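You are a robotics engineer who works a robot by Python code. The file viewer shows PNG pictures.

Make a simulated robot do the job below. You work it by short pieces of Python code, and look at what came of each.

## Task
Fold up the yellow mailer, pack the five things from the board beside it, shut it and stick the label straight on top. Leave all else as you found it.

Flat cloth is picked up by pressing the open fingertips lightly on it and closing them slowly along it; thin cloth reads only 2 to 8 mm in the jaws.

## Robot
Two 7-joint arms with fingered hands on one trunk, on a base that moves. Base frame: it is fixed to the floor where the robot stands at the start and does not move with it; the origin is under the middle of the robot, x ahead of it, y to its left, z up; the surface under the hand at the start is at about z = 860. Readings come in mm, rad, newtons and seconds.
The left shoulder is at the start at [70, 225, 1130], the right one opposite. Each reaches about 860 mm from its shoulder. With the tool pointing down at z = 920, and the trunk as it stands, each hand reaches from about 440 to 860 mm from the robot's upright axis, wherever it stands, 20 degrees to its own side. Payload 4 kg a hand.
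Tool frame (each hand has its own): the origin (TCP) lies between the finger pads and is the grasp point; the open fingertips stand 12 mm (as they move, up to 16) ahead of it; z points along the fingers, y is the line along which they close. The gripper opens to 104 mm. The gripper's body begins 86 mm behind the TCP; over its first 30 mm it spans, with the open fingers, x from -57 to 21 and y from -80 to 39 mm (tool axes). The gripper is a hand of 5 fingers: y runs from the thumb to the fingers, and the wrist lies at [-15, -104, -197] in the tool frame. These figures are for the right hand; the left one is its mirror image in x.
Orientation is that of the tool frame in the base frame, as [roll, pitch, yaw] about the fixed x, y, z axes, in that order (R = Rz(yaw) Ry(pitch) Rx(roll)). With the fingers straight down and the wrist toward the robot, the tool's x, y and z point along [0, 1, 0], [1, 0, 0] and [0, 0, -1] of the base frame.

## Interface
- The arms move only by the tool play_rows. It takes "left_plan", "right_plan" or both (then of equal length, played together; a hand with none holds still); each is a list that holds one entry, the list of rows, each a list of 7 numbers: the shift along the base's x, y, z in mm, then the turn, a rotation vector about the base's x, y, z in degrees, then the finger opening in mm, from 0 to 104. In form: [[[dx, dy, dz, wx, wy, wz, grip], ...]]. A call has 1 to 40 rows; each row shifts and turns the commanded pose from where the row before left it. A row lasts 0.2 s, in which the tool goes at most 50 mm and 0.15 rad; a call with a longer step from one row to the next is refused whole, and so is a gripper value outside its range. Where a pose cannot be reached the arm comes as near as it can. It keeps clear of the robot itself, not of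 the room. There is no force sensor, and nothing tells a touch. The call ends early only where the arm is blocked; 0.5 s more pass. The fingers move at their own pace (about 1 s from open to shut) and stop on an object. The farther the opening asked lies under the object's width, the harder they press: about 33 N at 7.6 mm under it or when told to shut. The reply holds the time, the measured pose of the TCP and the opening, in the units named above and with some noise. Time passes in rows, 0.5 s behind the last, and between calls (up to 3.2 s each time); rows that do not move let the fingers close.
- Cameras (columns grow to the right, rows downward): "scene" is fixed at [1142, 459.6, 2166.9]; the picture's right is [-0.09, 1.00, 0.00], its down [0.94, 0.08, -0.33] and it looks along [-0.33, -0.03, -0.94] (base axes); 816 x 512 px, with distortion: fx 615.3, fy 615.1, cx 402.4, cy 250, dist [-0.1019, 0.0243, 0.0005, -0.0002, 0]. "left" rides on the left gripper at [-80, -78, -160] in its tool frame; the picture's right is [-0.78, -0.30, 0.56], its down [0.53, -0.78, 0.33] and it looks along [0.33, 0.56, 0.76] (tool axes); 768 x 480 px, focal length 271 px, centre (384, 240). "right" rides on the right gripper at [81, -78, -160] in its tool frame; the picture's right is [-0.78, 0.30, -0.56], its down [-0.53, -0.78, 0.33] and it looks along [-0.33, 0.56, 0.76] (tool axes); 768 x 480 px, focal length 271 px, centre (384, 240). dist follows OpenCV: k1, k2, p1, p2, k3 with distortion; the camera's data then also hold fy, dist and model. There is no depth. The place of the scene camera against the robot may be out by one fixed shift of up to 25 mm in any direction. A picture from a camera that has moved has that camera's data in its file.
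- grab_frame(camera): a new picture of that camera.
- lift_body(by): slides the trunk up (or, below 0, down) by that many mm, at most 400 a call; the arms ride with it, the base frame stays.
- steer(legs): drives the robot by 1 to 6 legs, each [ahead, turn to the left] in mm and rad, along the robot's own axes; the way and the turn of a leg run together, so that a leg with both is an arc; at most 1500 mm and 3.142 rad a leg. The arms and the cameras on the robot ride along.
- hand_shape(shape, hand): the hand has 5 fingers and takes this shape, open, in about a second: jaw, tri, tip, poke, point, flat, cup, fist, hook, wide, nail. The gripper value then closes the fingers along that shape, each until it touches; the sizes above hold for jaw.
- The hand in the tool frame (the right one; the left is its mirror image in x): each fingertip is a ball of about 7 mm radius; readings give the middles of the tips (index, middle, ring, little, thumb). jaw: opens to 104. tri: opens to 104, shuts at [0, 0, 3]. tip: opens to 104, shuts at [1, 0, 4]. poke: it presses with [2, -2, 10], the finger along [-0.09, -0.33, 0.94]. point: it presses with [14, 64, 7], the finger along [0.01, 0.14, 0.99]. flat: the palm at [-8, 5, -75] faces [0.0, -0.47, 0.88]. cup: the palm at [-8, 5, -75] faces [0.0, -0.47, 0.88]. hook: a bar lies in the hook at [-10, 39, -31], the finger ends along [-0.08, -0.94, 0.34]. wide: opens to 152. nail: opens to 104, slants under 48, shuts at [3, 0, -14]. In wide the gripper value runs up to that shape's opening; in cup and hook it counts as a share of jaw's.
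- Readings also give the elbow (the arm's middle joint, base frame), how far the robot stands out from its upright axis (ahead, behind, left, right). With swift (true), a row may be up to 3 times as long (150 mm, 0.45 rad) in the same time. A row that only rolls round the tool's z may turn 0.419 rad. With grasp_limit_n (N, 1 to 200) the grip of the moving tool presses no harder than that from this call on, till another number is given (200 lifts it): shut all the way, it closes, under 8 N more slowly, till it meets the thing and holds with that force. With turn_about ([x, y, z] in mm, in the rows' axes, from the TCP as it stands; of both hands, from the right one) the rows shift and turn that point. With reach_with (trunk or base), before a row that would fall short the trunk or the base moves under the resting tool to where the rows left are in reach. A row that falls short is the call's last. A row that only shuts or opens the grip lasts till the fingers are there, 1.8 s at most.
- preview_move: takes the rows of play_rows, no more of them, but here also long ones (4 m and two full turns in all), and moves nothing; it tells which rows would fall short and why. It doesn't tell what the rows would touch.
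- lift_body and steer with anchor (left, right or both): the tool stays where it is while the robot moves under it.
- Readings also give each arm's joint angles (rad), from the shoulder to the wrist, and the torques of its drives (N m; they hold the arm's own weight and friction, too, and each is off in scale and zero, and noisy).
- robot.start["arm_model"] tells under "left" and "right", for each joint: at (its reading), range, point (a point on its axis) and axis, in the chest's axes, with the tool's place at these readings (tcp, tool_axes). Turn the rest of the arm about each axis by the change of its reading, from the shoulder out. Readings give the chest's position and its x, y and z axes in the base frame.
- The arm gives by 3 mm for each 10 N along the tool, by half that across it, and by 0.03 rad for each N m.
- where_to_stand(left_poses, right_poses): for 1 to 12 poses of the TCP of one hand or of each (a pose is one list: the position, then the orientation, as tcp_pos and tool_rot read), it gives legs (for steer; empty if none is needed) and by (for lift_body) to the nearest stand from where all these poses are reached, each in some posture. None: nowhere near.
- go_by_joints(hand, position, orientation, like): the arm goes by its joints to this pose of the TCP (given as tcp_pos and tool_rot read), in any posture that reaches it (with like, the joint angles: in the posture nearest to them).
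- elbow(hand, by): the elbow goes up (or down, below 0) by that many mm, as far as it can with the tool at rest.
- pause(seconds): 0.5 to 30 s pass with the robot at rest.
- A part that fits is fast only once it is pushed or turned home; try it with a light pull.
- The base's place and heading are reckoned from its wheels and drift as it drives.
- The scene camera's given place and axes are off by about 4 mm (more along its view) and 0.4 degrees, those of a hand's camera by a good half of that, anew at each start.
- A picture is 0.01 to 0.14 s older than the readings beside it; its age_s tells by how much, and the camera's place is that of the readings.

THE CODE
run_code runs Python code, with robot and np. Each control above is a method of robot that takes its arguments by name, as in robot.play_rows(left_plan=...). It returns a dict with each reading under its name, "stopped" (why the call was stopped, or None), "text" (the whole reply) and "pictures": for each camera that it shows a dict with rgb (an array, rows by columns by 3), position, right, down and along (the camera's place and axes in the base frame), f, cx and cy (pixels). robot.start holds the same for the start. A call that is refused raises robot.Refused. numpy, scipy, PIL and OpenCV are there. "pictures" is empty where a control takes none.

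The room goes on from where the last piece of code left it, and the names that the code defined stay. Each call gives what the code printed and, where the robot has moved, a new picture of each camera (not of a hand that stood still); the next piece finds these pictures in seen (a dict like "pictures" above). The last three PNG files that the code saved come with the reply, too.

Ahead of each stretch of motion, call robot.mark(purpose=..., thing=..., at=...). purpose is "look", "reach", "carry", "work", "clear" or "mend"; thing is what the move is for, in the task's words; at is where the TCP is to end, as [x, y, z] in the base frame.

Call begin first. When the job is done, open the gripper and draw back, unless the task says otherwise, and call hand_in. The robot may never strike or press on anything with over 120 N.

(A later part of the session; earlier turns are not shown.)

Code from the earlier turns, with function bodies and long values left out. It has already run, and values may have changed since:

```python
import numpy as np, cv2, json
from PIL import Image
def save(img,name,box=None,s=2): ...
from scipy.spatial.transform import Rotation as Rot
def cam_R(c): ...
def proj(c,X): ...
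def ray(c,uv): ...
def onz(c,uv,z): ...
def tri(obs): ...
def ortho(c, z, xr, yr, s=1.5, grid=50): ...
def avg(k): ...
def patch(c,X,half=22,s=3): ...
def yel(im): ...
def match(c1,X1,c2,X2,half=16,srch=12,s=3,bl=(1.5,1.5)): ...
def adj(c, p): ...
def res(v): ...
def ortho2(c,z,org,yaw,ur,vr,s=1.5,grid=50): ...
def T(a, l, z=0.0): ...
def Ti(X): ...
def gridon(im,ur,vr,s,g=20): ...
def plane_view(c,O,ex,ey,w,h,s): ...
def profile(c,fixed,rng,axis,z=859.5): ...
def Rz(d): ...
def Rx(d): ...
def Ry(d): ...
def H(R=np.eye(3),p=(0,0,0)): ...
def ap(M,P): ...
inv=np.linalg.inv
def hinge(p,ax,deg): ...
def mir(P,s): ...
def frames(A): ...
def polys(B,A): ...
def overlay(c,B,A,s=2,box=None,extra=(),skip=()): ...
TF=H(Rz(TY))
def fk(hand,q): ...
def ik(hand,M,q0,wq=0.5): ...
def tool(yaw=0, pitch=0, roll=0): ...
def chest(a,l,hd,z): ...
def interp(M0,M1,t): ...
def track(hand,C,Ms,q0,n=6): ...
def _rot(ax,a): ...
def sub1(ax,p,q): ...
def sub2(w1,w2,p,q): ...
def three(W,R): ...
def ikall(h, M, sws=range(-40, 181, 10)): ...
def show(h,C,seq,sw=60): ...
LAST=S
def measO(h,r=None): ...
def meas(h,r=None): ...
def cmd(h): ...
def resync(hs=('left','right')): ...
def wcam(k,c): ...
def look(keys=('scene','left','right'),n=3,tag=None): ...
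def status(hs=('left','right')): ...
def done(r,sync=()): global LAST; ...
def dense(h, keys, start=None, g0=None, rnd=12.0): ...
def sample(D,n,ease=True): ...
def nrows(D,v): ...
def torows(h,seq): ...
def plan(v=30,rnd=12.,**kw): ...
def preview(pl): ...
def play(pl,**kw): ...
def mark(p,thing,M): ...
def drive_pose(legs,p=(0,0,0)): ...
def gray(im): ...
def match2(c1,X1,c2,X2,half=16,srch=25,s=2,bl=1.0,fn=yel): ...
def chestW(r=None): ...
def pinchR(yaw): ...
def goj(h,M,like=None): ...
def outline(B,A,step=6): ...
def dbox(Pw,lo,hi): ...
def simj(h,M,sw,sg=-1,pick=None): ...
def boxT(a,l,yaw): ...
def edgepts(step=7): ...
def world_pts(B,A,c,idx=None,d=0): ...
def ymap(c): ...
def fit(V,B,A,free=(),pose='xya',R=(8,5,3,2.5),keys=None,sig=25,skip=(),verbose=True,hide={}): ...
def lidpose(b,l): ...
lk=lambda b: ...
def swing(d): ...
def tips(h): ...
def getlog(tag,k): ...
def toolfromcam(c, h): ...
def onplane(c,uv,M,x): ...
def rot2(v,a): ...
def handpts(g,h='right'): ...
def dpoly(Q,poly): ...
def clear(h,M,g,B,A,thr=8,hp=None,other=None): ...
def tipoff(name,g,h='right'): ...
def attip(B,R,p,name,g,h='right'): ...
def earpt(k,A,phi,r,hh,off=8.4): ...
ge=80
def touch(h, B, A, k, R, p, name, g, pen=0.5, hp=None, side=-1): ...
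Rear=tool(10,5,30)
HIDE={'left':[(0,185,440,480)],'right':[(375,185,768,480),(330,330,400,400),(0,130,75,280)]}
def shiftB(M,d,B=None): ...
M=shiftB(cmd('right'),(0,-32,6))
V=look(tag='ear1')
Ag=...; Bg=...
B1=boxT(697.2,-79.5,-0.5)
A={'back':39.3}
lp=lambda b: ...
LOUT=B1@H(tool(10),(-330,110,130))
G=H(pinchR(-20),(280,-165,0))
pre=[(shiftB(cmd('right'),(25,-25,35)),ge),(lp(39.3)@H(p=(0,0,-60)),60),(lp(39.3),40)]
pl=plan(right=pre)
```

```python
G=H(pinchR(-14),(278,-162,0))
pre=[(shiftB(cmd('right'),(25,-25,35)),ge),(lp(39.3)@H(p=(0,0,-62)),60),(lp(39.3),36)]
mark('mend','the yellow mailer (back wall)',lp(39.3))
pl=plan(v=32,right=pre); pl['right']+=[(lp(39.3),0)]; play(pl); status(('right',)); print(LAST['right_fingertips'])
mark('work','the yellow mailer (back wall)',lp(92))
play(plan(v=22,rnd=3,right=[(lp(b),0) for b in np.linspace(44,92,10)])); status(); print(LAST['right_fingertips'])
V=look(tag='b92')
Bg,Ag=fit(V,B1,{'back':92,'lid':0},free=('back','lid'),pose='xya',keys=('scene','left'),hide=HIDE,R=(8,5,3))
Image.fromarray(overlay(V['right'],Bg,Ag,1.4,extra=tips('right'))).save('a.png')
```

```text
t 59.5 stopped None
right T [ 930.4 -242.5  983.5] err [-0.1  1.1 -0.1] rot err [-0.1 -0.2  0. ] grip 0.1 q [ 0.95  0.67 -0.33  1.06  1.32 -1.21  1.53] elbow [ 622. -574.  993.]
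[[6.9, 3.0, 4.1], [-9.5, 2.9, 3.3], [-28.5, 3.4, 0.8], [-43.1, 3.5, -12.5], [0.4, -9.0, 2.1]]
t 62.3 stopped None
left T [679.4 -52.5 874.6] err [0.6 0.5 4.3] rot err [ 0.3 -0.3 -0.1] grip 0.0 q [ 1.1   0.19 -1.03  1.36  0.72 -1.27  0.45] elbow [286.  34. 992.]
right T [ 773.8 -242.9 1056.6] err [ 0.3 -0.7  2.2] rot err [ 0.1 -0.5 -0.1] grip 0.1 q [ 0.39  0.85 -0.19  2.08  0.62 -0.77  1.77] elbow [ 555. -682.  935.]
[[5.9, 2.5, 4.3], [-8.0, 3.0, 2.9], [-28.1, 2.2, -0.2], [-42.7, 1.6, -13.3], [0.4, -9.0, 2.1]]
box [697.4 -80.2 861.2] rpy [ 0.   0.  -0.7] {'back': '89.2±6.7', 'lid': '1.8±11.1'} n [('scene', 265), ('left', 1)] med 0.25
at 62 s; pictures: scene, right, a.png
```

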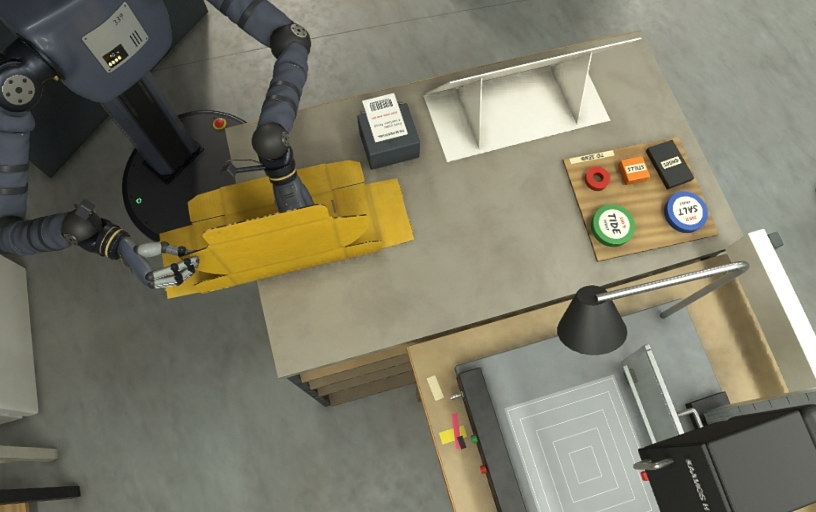

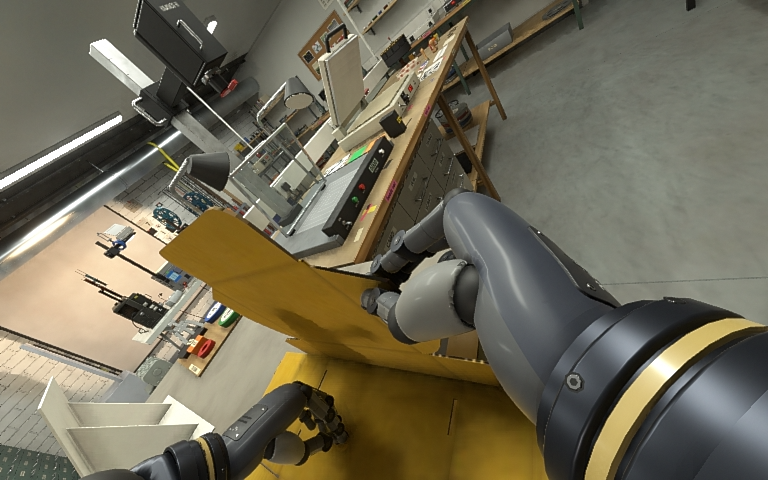

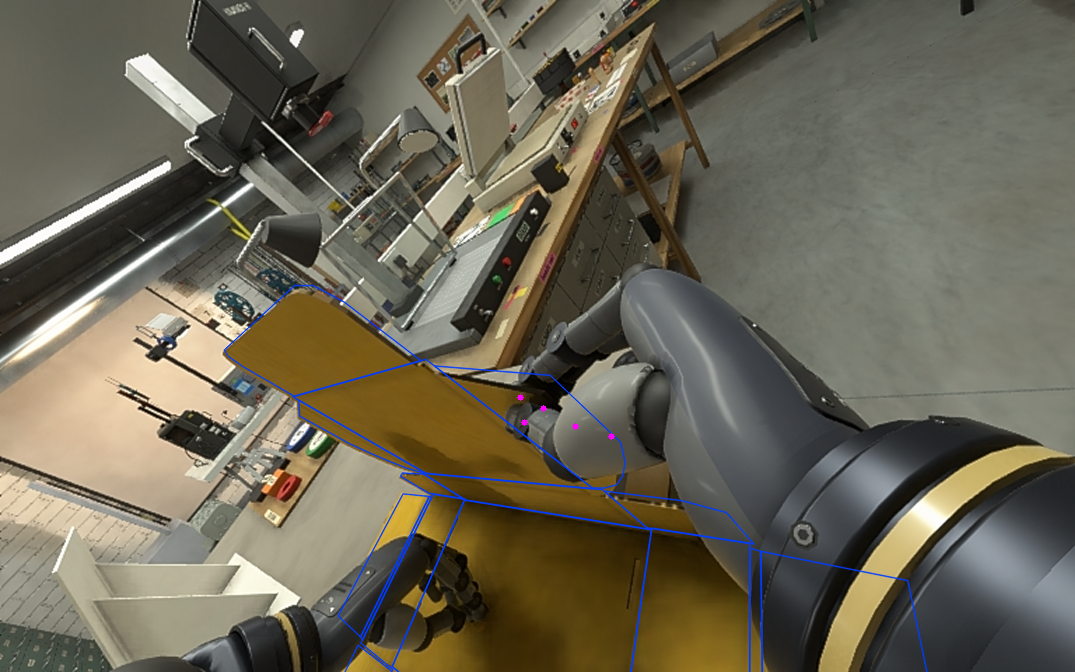

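```python
B1=boxT(697.4,-80.2,-0.7)
LOUT=B1@H(tool(10),(-300,100,120))
mark('clear','the yellow mailer (floor panel)',LOUT)
play(plan(v=40,left=[(shiftB(cmd('left'),(-15,4,40)),0),(LOUT,0)])); status(('left',))
lq=lambda b:H(p=(0,0,1.0))@lp(b)
mark('work','the yellow mailer (back wall)',lq(166))
pl=plan(v=22,rnd=3,right=[(lq(b),0) for b in np.linspace(97,166,14)]); preview(pl)
play(pl); status(('right',)); print(LAST['right_fingertips'])
V=look(tag='b166')
Bg,Ag=fit(V,B1,{'back':164,'lid':0},free=('back','lid'),pose='xya',keys=('scene','left'),hide=HIDE,R=(12,8,5,3))
Image.fromarray(overlay(V['left'],Bg,Ag,1.6)).save('a.png')
```

```text
t 65.0 stopped None
left T [400.5  23.6 979.3] err [ 1.7  0.8 -1.9] rot err [ 0.4  0.2 -0.4] grip 0.0 q [ 0.93  0.98 -0.64  2.29  1.15 -1.54  0.58] elbow [  47.  140. 1030.]
16 rows: every row is in reach
right fingertips at the last pose, as now bent (base frame): [[627.0, -17.0, 913.0], [641.0, -17.0, 910.0], [660.0, -19.0, 904.0], [675.0, -30.0, 900.0], [630.0, -20.0, 901.0]]
t 68.7 stopped None
right T [ 592.6 -240.9  913. ] err [0.1 0.  4. ] rot err [ 0.8 -0.7 -0.3] grip 0.1 q [-0.3   0.18 -0.04  1.96 -0.46  0.65  1.04] elbow [ 298. -634.  816.]
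[[5.9, 2.5, 4.3], [-11.1, 3.7, 4.4], [-27.6, 2.4, -0.2], [-41.9, 0.2, -12.6], [0.2, -9.4, 2.1]]
box [689.2 -67.2 861.2] rpy [0.  0.  1.8] {'back': '129.7±0.7', 'lid': '36.5±0.9'} n [('scene', 234), ('left', 17)] med 0.57
at 69 s; pictures: scene, right, left, a.png
```

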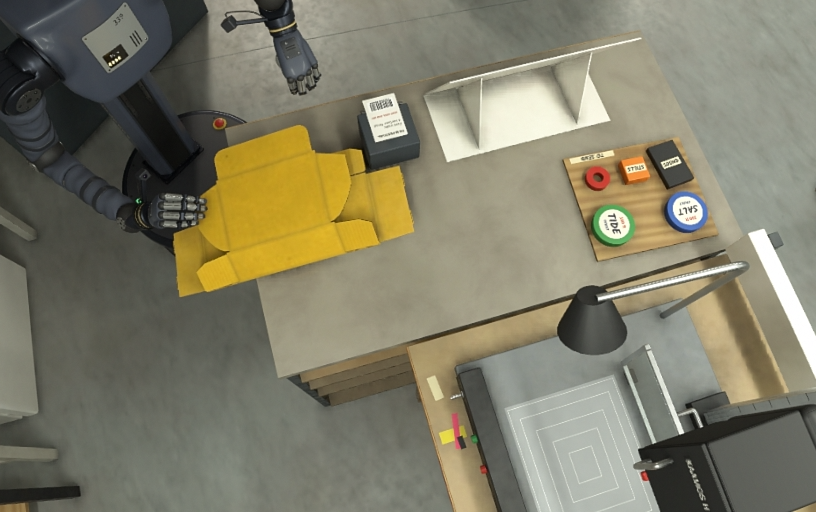

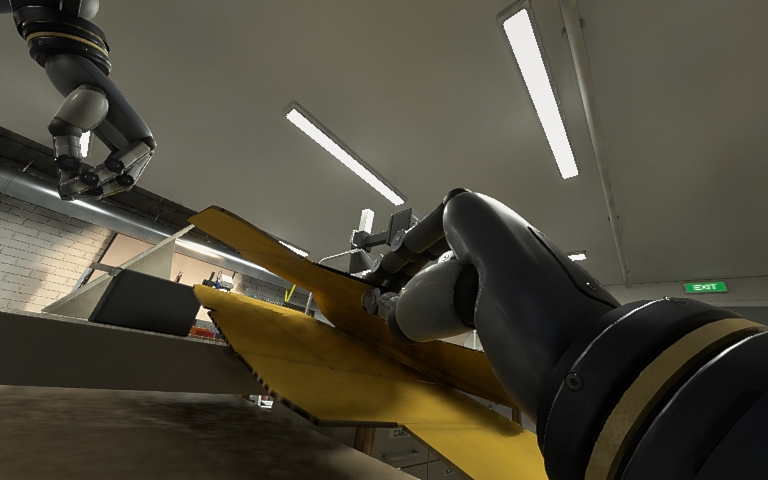

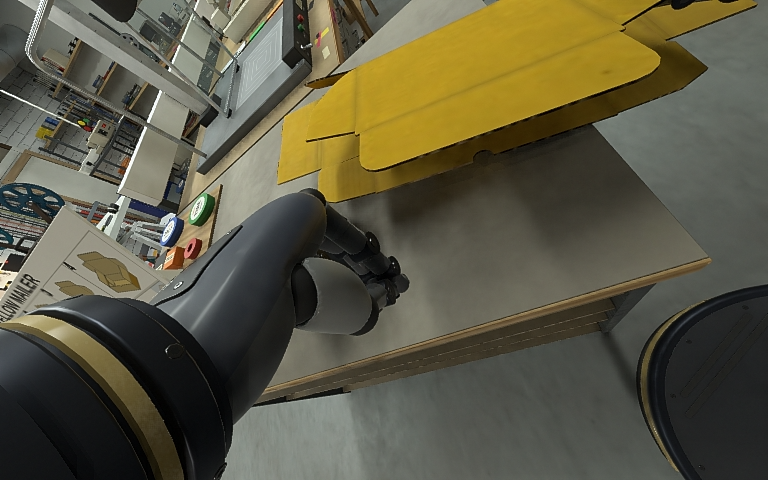

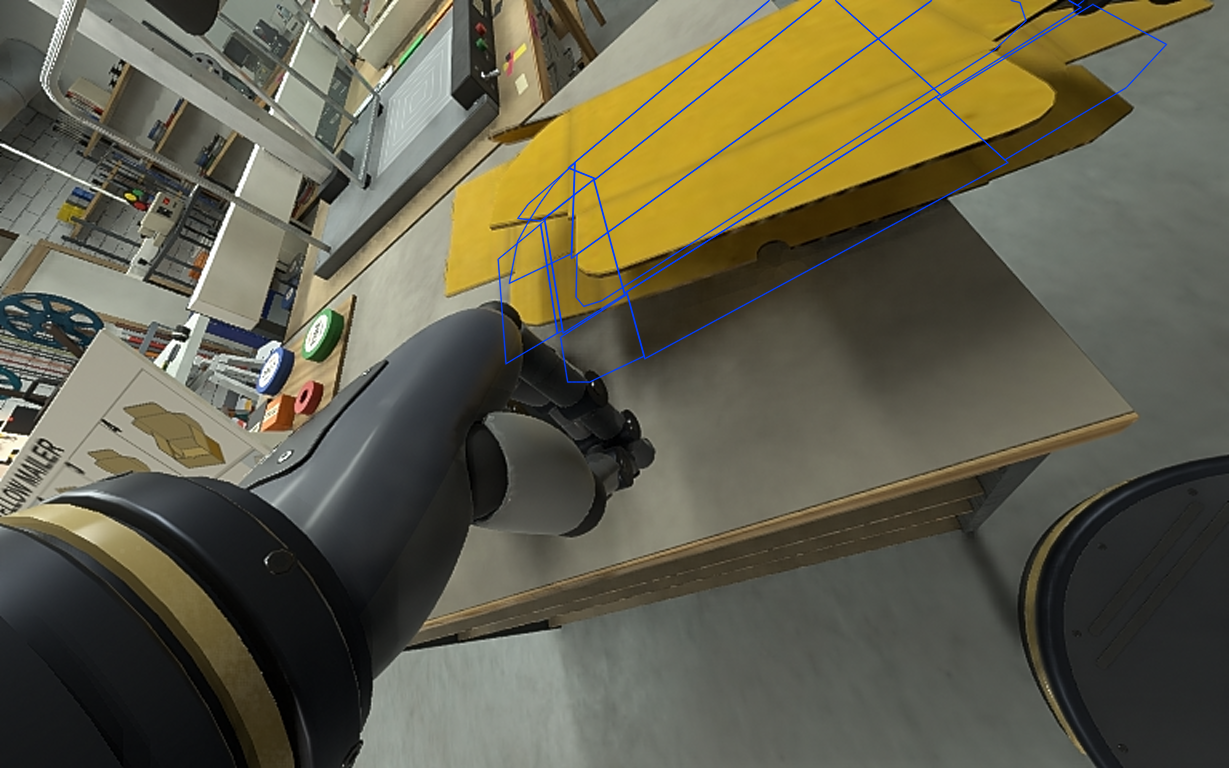

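```python
HIDE2={'left':[(0,185,425,480)],'right':[(355,185,768,345),(470,185,768,480)]}
Bt=TF@hinge((0,-166,860),(1,0,0),9)@inv(TF)@boxT(695,-75,1)
for b0,l0_ in((150,15),(160,0)):
    Bg,Ag=fit(V,Bt,{'back':b0,'lid':l0_},free=('back','lid','dustR','outL','outR','front'),pose='xyzrpa',hide=HIDE2,R=(16,12,8,5,3,3))
Image.fromarray(overlay(V['left'],Bg,Ag,2.4,(250,0,768,260))).save('a.png')
Image.fromarray(overlay(V['right'],Bg,Ag,3,(160,180,560,480))).save('b.png')
Image.fromarray(overlay(V['scene'],Bg,Ag,4,(150,110,430,310))).save('c.png')
print(clear('right',meas('right'),0,Bg,Ag,thr=15),LAST['right_joint torques'])
```

```text
box [700.8 -76.1 894.6] rpy [14.2  1.3 -3. ] {'back': '150.9±0.3', 'lid': '20.7±0.3', 'dustR': '9.7±3.8', 'outL': '-4.9±0.3', 'outR': '-3.9±0.6', 'front': '-13.0±0.7'} n [('scene', 281), ('left', 144), ('right', 275)] med 0.61
box [699.5 -75.4 892.7] rpy [14.2  2.1 -2.9] {'back': '149.3±0.5', 'lid': '23.0±0.6', 'dustR': '5.3±2.6', 'outL': '-3.9±0.3', 'outR': '-3.3±0.6', 'front': '-11.9±0.9'} n [('scene', 284), ('left', 103), ('right', 267)] med 0.64
dustR:thM-9 [0.13, 2.54, 1.42, 3.14, -0.25, 0.36, 0.4]
at 69 s; pictures: a.png, b.png, c.png
```

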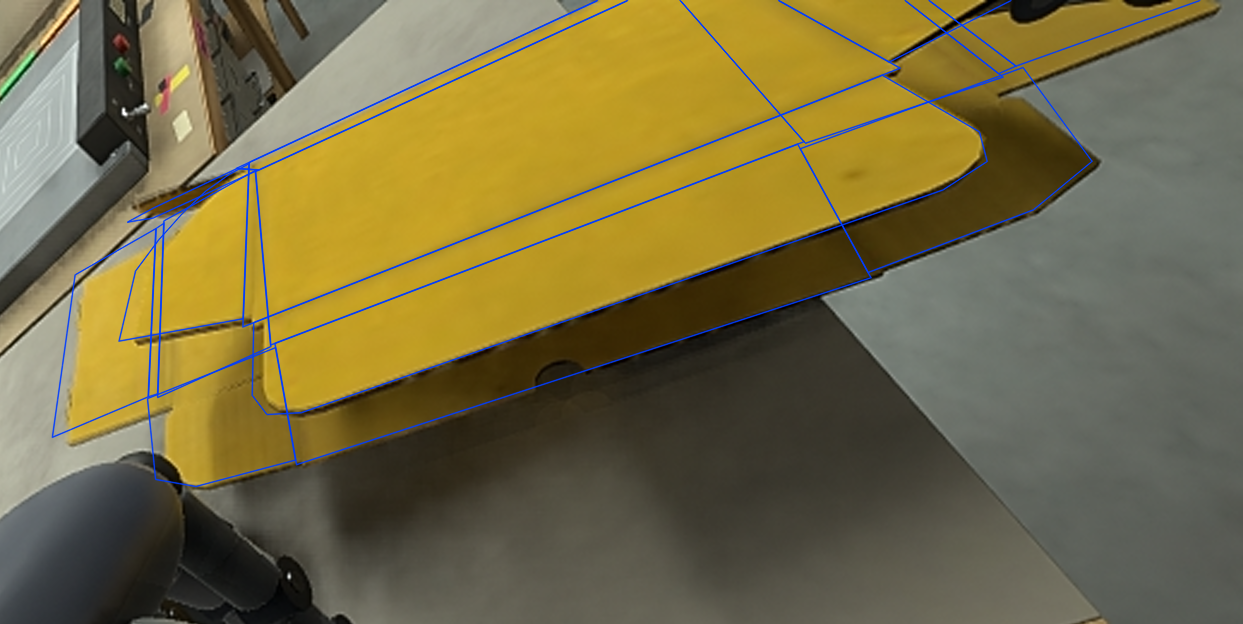

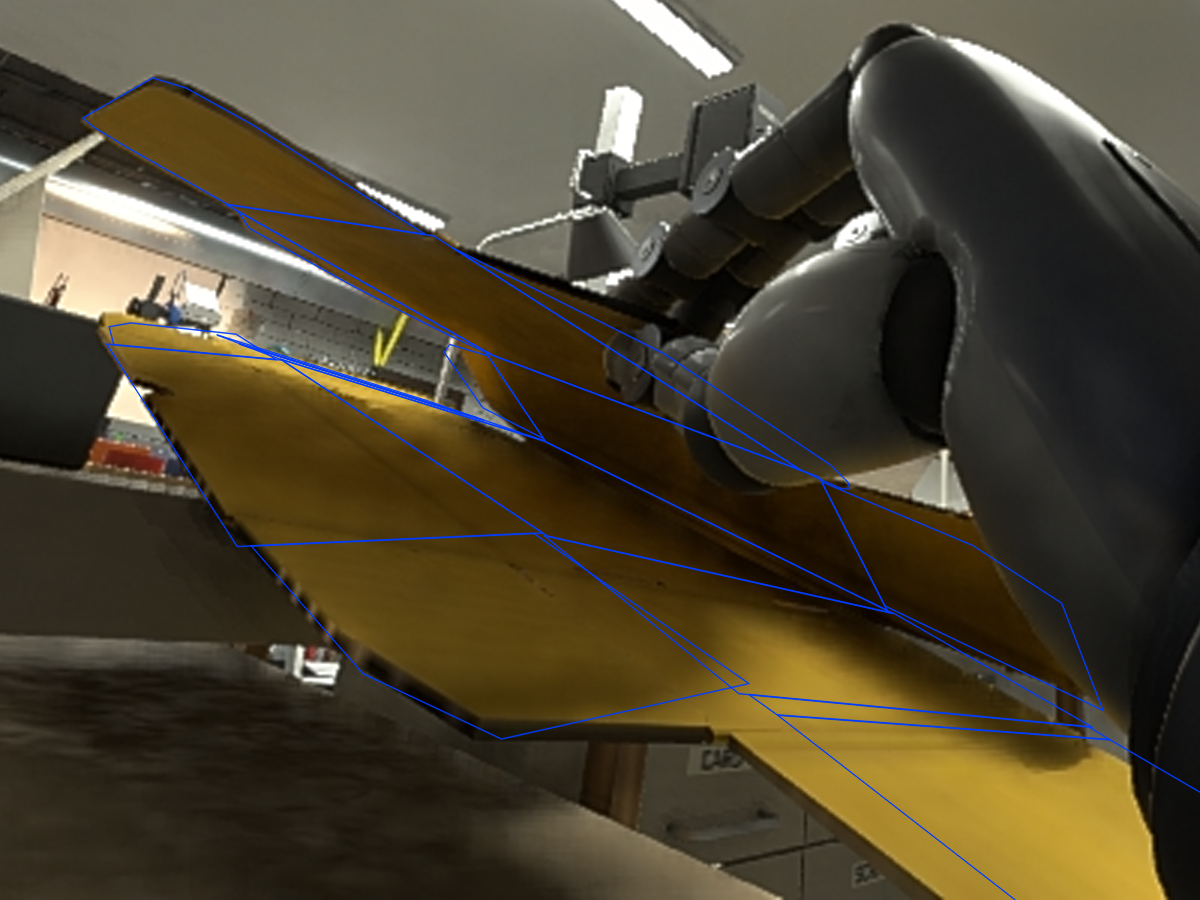

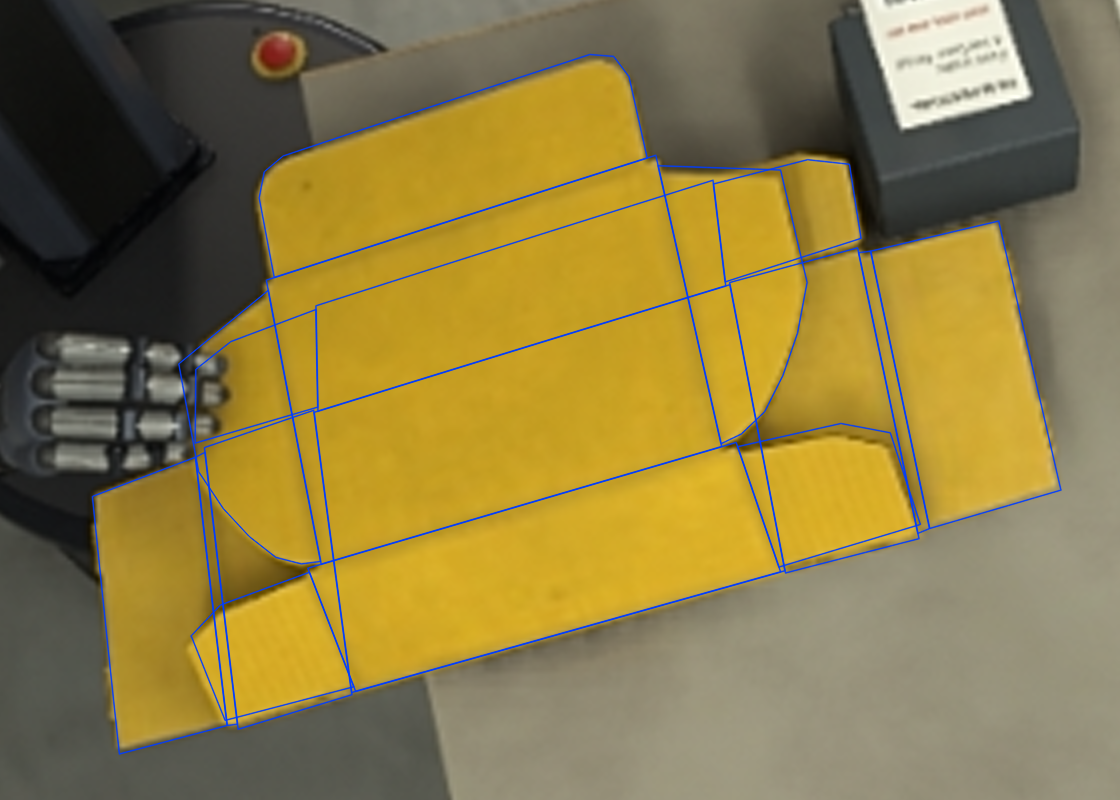

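```python
B1=boxT(699,-78,-2)
PR=B1@H(tool(8),(27,12,26))
mark('work','the yellow mailer (back wall)',PR)
keys=[(B1@H(tool(10),(-240,85,150)),0),(shiftB(PR,(-30,5,110)),0),(shiftB(PR,(4,0,60)),0)]
pl=plan(v=38,left=keys); print([clear('left',M,0,Bg,Ag,thr=12) for M,g in pl['left']])
pl['left']+=[(shiftB(PR,(4*z/60,0,z)),0) for z in(50,40,30,21,13,6,2,0)]
preview(pl); play(pl); status()
V=look(tag='bflat')
Bg,Ag=fit(V,B1,{'back':168,'lid':-3},free=('back','lid'),pose='xya',keys=('scene','right'),hide=HIDE2,R=(12,8,5,3))
Image.fromarray(overlay(V['right'],Bg,Ag,3,(160,180,560,480))).save('b.png')
```

```text
['', '', '', 'tuck:miT7', '', '', '', '', '', '', 'back:riT11 lid:riT11', 'back:thT2 lid:thT2']
20 rows: every row is in reach
left fingertips at the last pose, as now bent (base frame): [[705.0, 183.0, 884.0], [698.0, 196.0, 885.0], [692.0, 214.0, 888.0], [686.0, 228.0, 900.0], [700.0, 189.0, 888.0]]
t 73.9 stopped None
left T [727.8 -66.7 901.9] err [ 1.2  0.7 14.7] rot err [ 0.8 -0.9 -0.1] grip 0.0 q [ 1.22  0.04 -1.05  1.11  0.76 -1.22  0.4 ] elbow [ 325.    7. 1024.]
right T [ 589.5 -238.3  912.6] err [-3.7  1.4  3.6] rot err [ 0.7 -0.6  0.2] grip 0.1 q [-0.3   0.19 -0.04  1.96 -0.46  0.65  1.04] elbow [ 299. -634.  816.]
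box [687.8 -76.3 861.2] rpy [0.  0.  1.7] {'back': '150.7±0.6', 'lid': '19.7±0.8'} n [('scene', 272), ('right', 210)] med 0.68
at 75 s; pictures: scene, left, b.png
```

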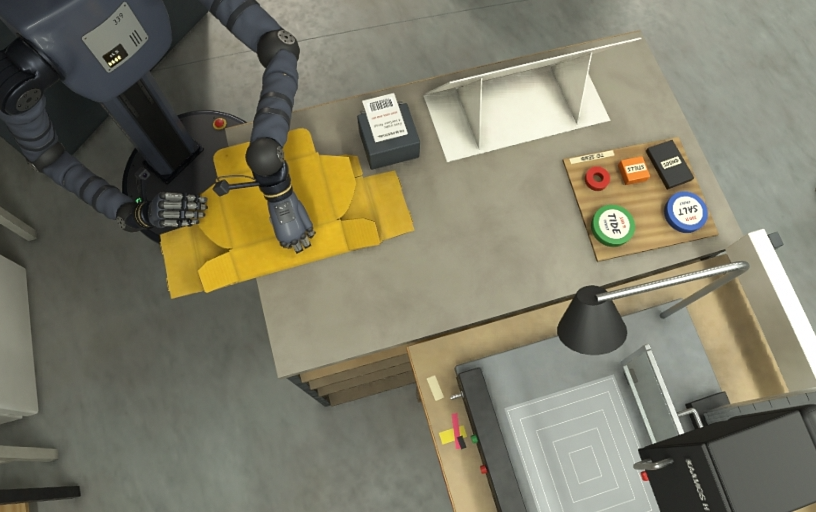

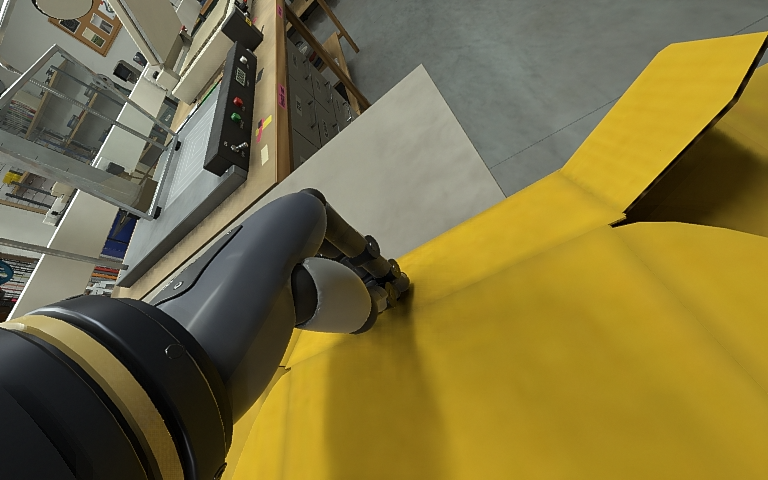

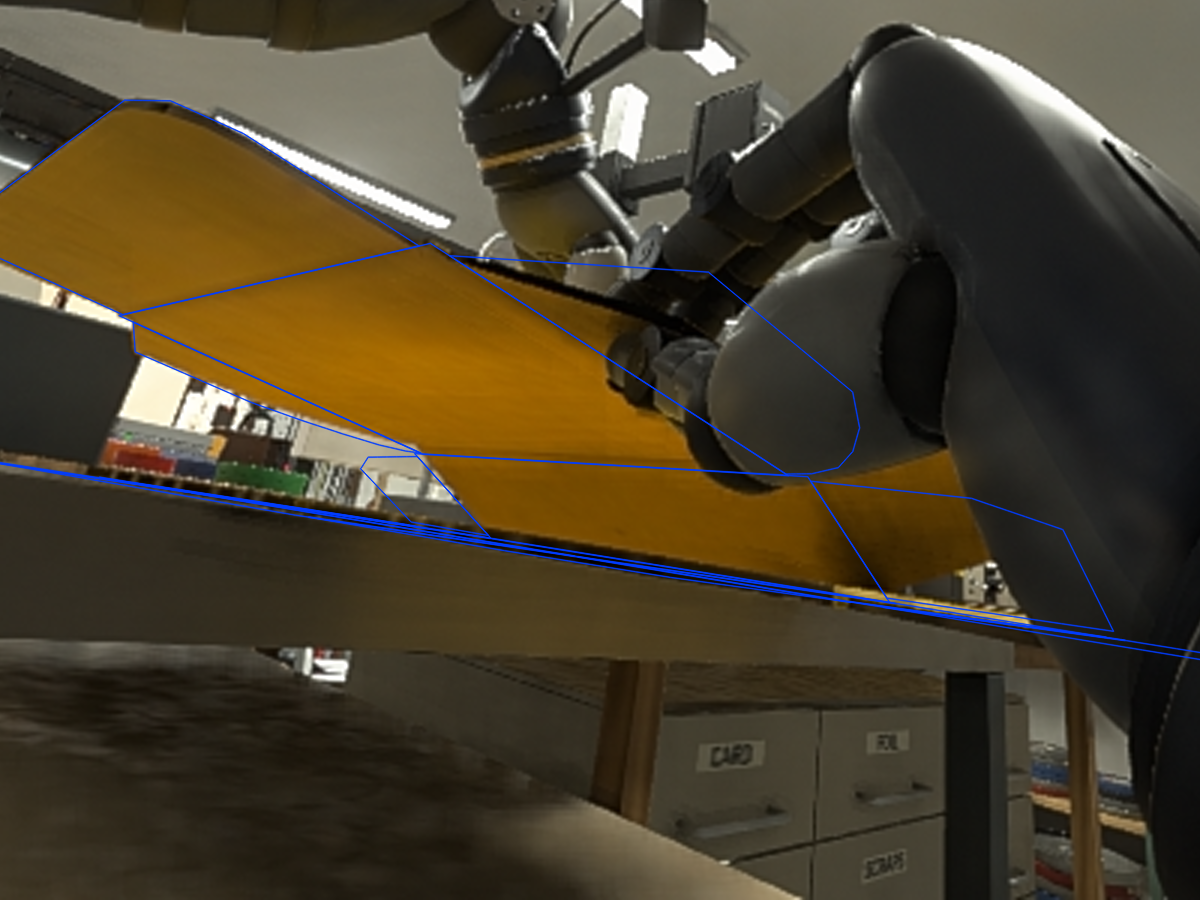

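```python
Ml=meas('left')
B1=boxT(695,-79,-0.7)
LOUT=B1@H(tool(10),(-270,90,150))
mark('clear','the yellow mailer (back wall)',LOUT)
pl={'left':[(H(p=(0,0,-8))@cmd('left')@np.eye(4),0)]}
pl={'left':[(H(p=(0,0,dz))@cmd('left'),0) for dz in(8,14,22,40,70)],'right':[(lp(b),0) for b in(164,161,157,153,150)]}
play(pl)
pl=plan(v=40,left=[(B1@H(tool(8),(-20,25,170)),0),(B1@H(tool(10),(-150,60,200)),0),(B1@H(tool(10),(-255,90,215)),0)])
print([clear('left',M,0,B1,{'back':148,'lid':3},thr=12) for M,g in pl['left']])
print([clear('left',pl['left'][-1][0],0,B1,{'back':b,'lid':8},thr=40) for b in(150,140,130,120,110)])
play(pl)
mark('work','the yellow mailer (back wall)',lp(100))
play(plan(v=22,rnd=3,right=[(lp(b),0) for b in np.linspace(145,100,8)])); status()
V=look(tag='b100')
Bg,Ag=fit(V,B1,{'back':100,'lid':0},free=('back','lid','beR','beL'),pose='xyzrpa',keys=('scene','left'),hide=HIDE2,R=(12,8,5,3))
Image.fromarray(overlay(V['left'],Bg,Ag,1.6)).save('b.png')
```

```text
['', '', '', '', '', '', '', '', '', '', '']
['', '', '', '', '']
t 83.7 stopped None
left T [ 440.5   13.3 1077.2] err [-0.3 -0.9  1. ] rot err [-0.1  0.  -0. ] grip 0.0 q [ 1.29  0.77 -0.7   2.09  1.27 -1.76  0.63] elbow [ 138.  145. 1076.]
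right T [ 746.1 -240.1 1052.2] err [1.3 2.  0.6] rot err [-0.1 -0.2  0.1] grip 0.1 q [ 0.28  0.72 -0.1   2.18  0.49 -0.77  1.65] elbow [ 523. -669.  894.]
box [695.8 -67.1 861.7] rpy [ 2.7  1.2 -3.9] {'back': '88.4±0.8', 'lid': '14.4±1.1', 'beR': '-11.6±1.2', 'beL': '-10.3±0.9'} n [('scene', 268), ('left', 175)] med 0.49
at 84 s; pictures: scene, right, left, b.png
```

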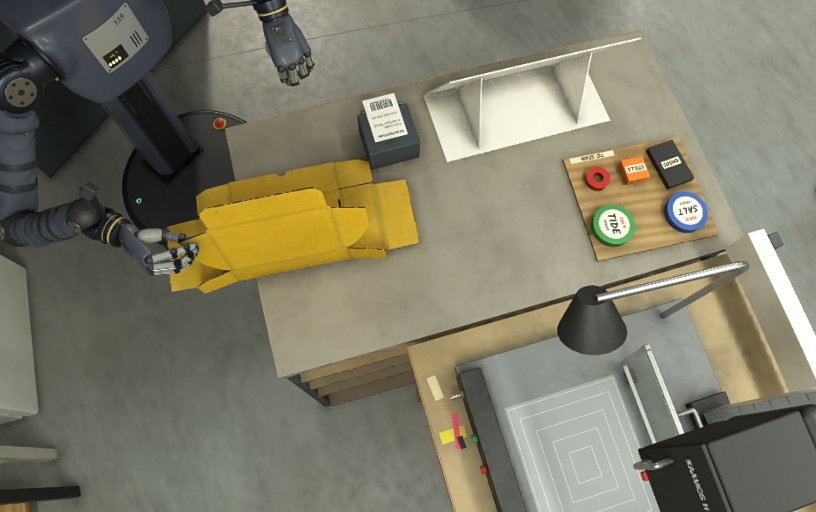

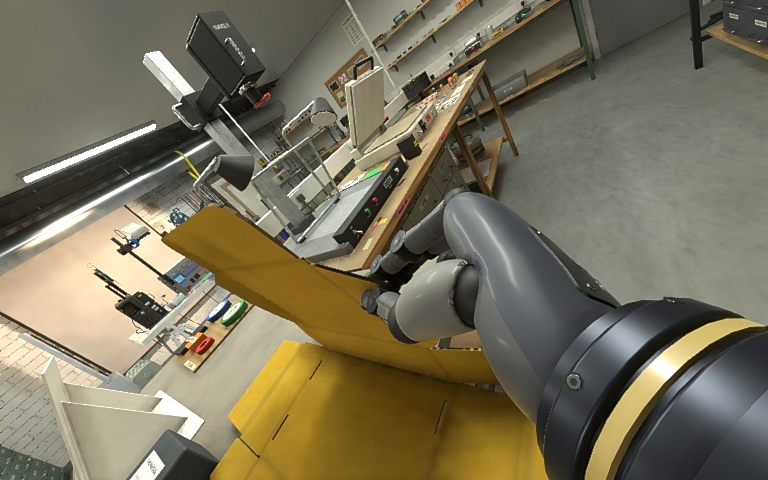

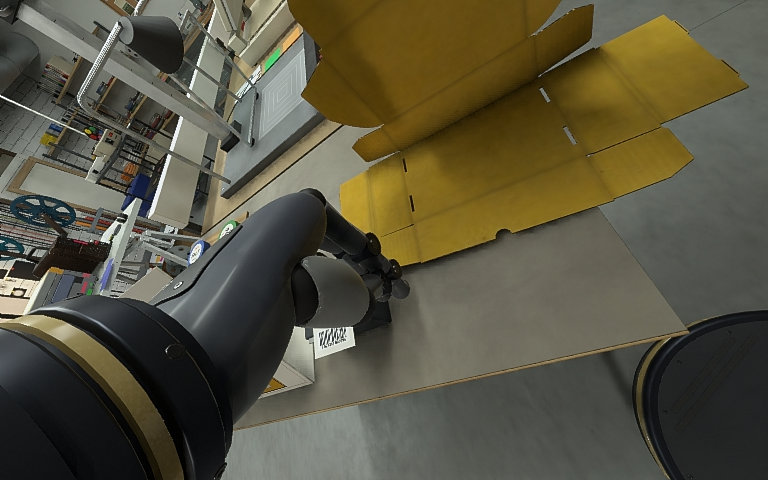

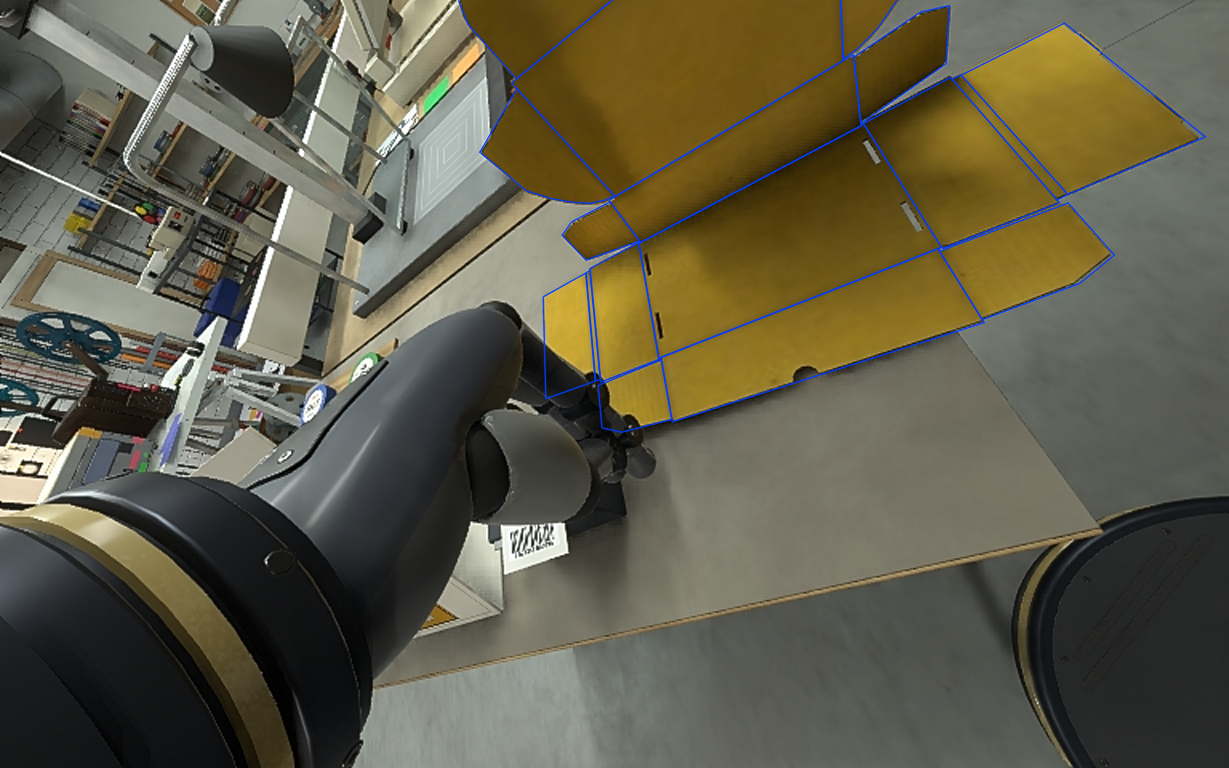

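```python
Bn=boxT(699,-81,-1)
Gl=inv(Bg@frames(Ag)['lid'])@meas('right'); print(Gl[:3,3].round(1),Rot.from_matrix(Gl[:3,:3]@G[:3,:3].T).as_rotvec(degrees=True).round(1))
G2=H(G[:3,:3],Gl[:3,3])
l2=lambda b,l=9,B=Bn:B@frames({'back':b,'lid':l})['lid']@G2
mark('mend','the yellow mailer',l2(76))
play(plan(v=12,right=[(l2(84,10),0),(l2(76),0)]))
V=look(('scene','left'),tag='b76')
Bg,Ag=fit(V,Bn,{'back':76,'lid':9,'beR':-11,'beL':-10},free=('back','lid'),pose='xyzrpa',keys=('scene','left'),hide=HIDE2,R=(12,8,5,3))
a_,l_,_=Ti(Bg[:3,3]); B1=boxT(a_,l_,Rot.from_matrix((inv(TF)@Bg)[:3,:3]).as_euler('xyz',degrees=True)[2])
HOLD=B1@H(tool(5),(28,30,9))
mark('reach','the yellow mailer (floor panel)',HOLD)
pl=plan(v=38,left=[(shiftB(HOLD,(-25,3,60)),0),(shiftB(HOLD,(0,0,12)),0)]); pl['left']+=[(shiftB(HOLD,(0,0,z)),0) for z in(5,1,0)]
print([clear('left',M,0,B1,Ag,thr=12) for M,g in pl['left']]); play(pl)
mark('clear','the yellow mailer (lid flap)',l2(52,5,B1))
pl={'right':[(l2(76),12),(l2(74),35),(l2(70,8),60),(l2(65,7),80),(l2(60,6),95),(l2(56,5),104),(l2(53,5),104)]}
play(pl); status()
V=look(tag='brest')
Bg,Ag=fit(V,B1,{'back':58,'lid':5,'beR':-11,'beL':-10},free=('back','lid','dustR','beR','beL'),pose='xya',hide={'left':[(0,185,440,480)],'right':[(385,185,768,480),(0,335,768,480)]},R=(20,12,8,5,3))
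print(ap(inv(Bg@frames(Ag)['dustR']),tips('right')).round(1))
Image.fromarray(overlay(V['right'],Bg,Ag,3,(150,140,560,440),extra=tips('right'))).save('a.png')
```

```text
[ 287.6 -159.9    0.5] [3.9 1.4 2.2]
box [684.4 -76.7 864.2] rpy [-1.2  0.9 -4.6] {'back': '71.5±0.0', 'lid': '7.0±0.0'} n [('scene', 307), ('left', 142)] med 0.5
['', '', '', '', '', '', '', '', '', '', '', 'base:ixT9 table:ixT11', 'base:ixT2 table:ixT4', 'base:ixT-2 table:ixT0', 'base:ixT-3 table:ixT-1']
t 92.0 stopped None
left T [714.3 -50.3 873. ] err [-0.1 -1.3  2.8] rot err [ 0.4 -0.3 -0.2] grip 0.0 q [ 1.18  0.11 -1.05  1.13  0.84 -1.16  0.26] elbow [ 307.   21. 1014.]
right T [ 892.4 -245.4 1030.1] err [-0.5 -1.4  0.2] rot err [-0.1  0.3  0.2] grip 97.2 q [ 0.78  0.72 -0.22  1.47  1.14 -1.1   1.59] elbow [ 604. -610.  965.]
box [684.8 -76.3 861.2] rpy [ 0.   0.  -4.4] {'back': '61.9±0.7', 'lid': '3.6±1.0', 'dustR': '27.2±2.1', 'beR': '-5.1±1.1', 'beL': '-8.9±1.2'} n [('scene', 205), ('left', 10), ('right', 75)] med 0.47
[[ 291.6  -93.8 -107.2]
 [ 275.   -97.8 -106.9]
 [ 261.1 -104.9 -110.2]
 [ 251.6 -125.4 -116.7]
 [ 302.5 -155.1   -7.7]]
at 92 s; pictures: scene, right, left, a.png
```

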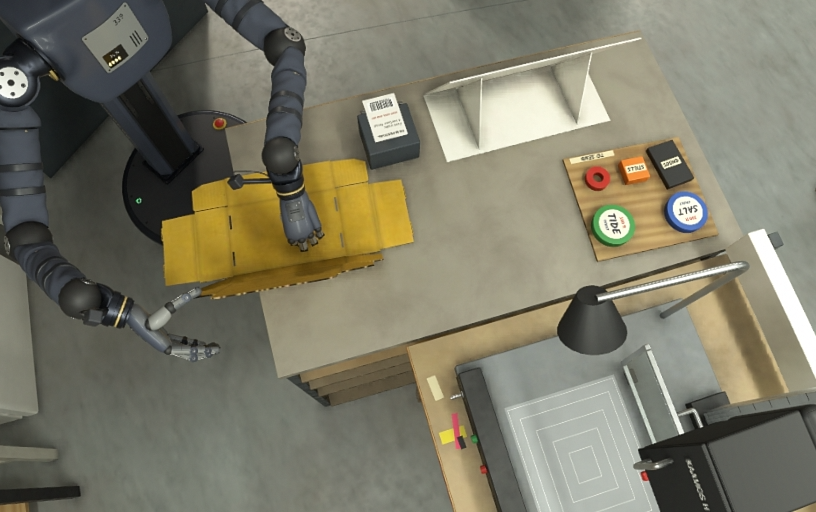

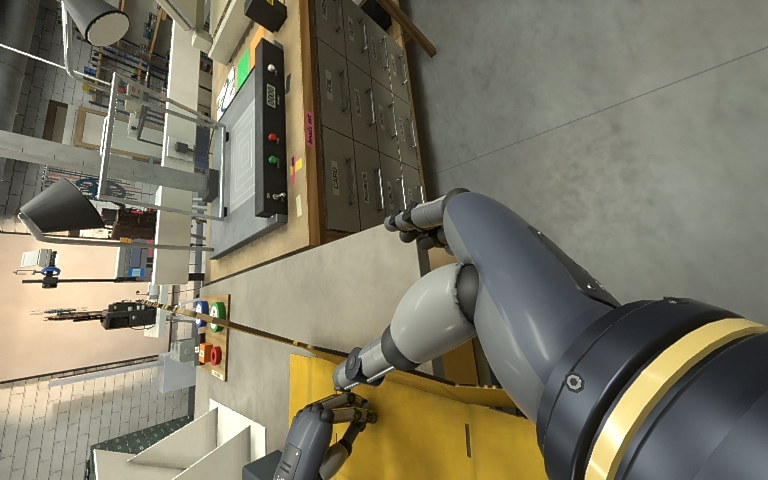

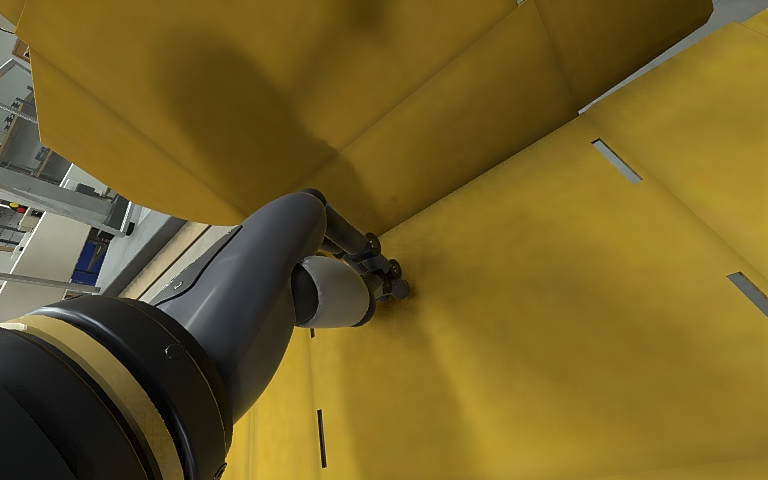

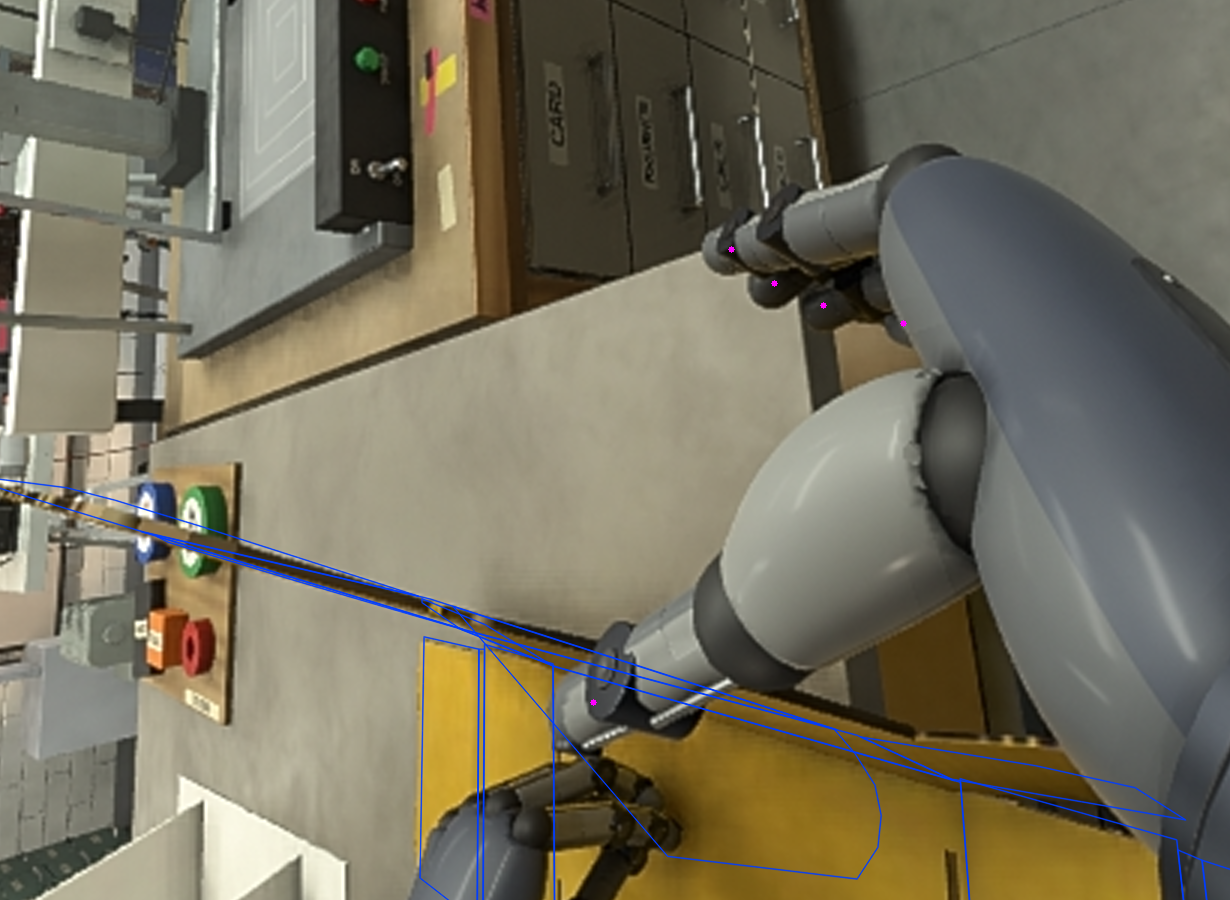

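```python
B1=boxT(684.8,-76.3,-4.4); A={'back':66,'lid':4,'beR':-9,'beL':-9}
e0=attip(B1,Rear,(140,-238,45),'ix',ge)
keys=[(cmd('right')@H(p=(0,-12,-45)),104),(shiftB(e0,(10,-25,60)),ge),(e0,ge)]
pl=plan(v=32,right=keys); print([clear('right',M,g,B1,A) for M,g in pl['right']]); preview(pl)
mark('reach','the yellow mailer (back right ear)',e0); play(pl); status()
V=look(tag='ear2')
HIDE={'left':[(0,185,425,480)],'right':[(375,185,768,480),(330,330,400,400),(0,100,75,280)]}
Bg,Ag=fit(V,B1,A,free=('back','lid','dustR','beR','beL'),pose='xya',hide=HIDE,R=(20,12,8,5,3))
Image.fromarray(overlay(V['right'],Bg,Ag,1.6,extra=tips('right'))).save('a.png')
```

```text
['dustR:thT-3', '', '', '', '', '', '', '', '', '', '', '', '', '']
14 rows: every row is in reach
right fingertips at the last pose, as now bent (base frame): [[872.0, -23.0, 910.0], [879.0, -35.0, 901.0], [887.0, -49.0, 896.0], [895.0, -71.0, 904.0], [769.0, -79.0, 898.0]]
t 95.5 stopped None
left T [714.2 -50.3 872.9] err [-0.2 -1.3  2.7] rot err [ 0.3 -0.2 -0.2] grip 0.0 q [ 1.18  0.11 -1.05  1.13  0.84 -1.16  0.26] elbow [ 307.   21. 1014.]
right T [ 759.8 -334.6  904.9] err [-1.1  2.   0.9] rot err [ 0.  -0.2 -0. ] grip 78.8 q [ 0.3   1.09 -0.31  2.13  0.65 -1.12  1.39] elbow [ 546. -739.  986.]
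box [684.9 -76.3 861.2] rpy [ 0.   0.  -4.2] {'back': '37.6±0.5', 'lid': '34.6±0.6', 'dustR': '12.0±0.7', 'beR': '-0.7±1.7', 'beL': '11.8±1.5'} n [('scene', 337), ('left', 1), ('right', 26)] med 0.38
at 95 s; pictures: scene, right, a.png
```

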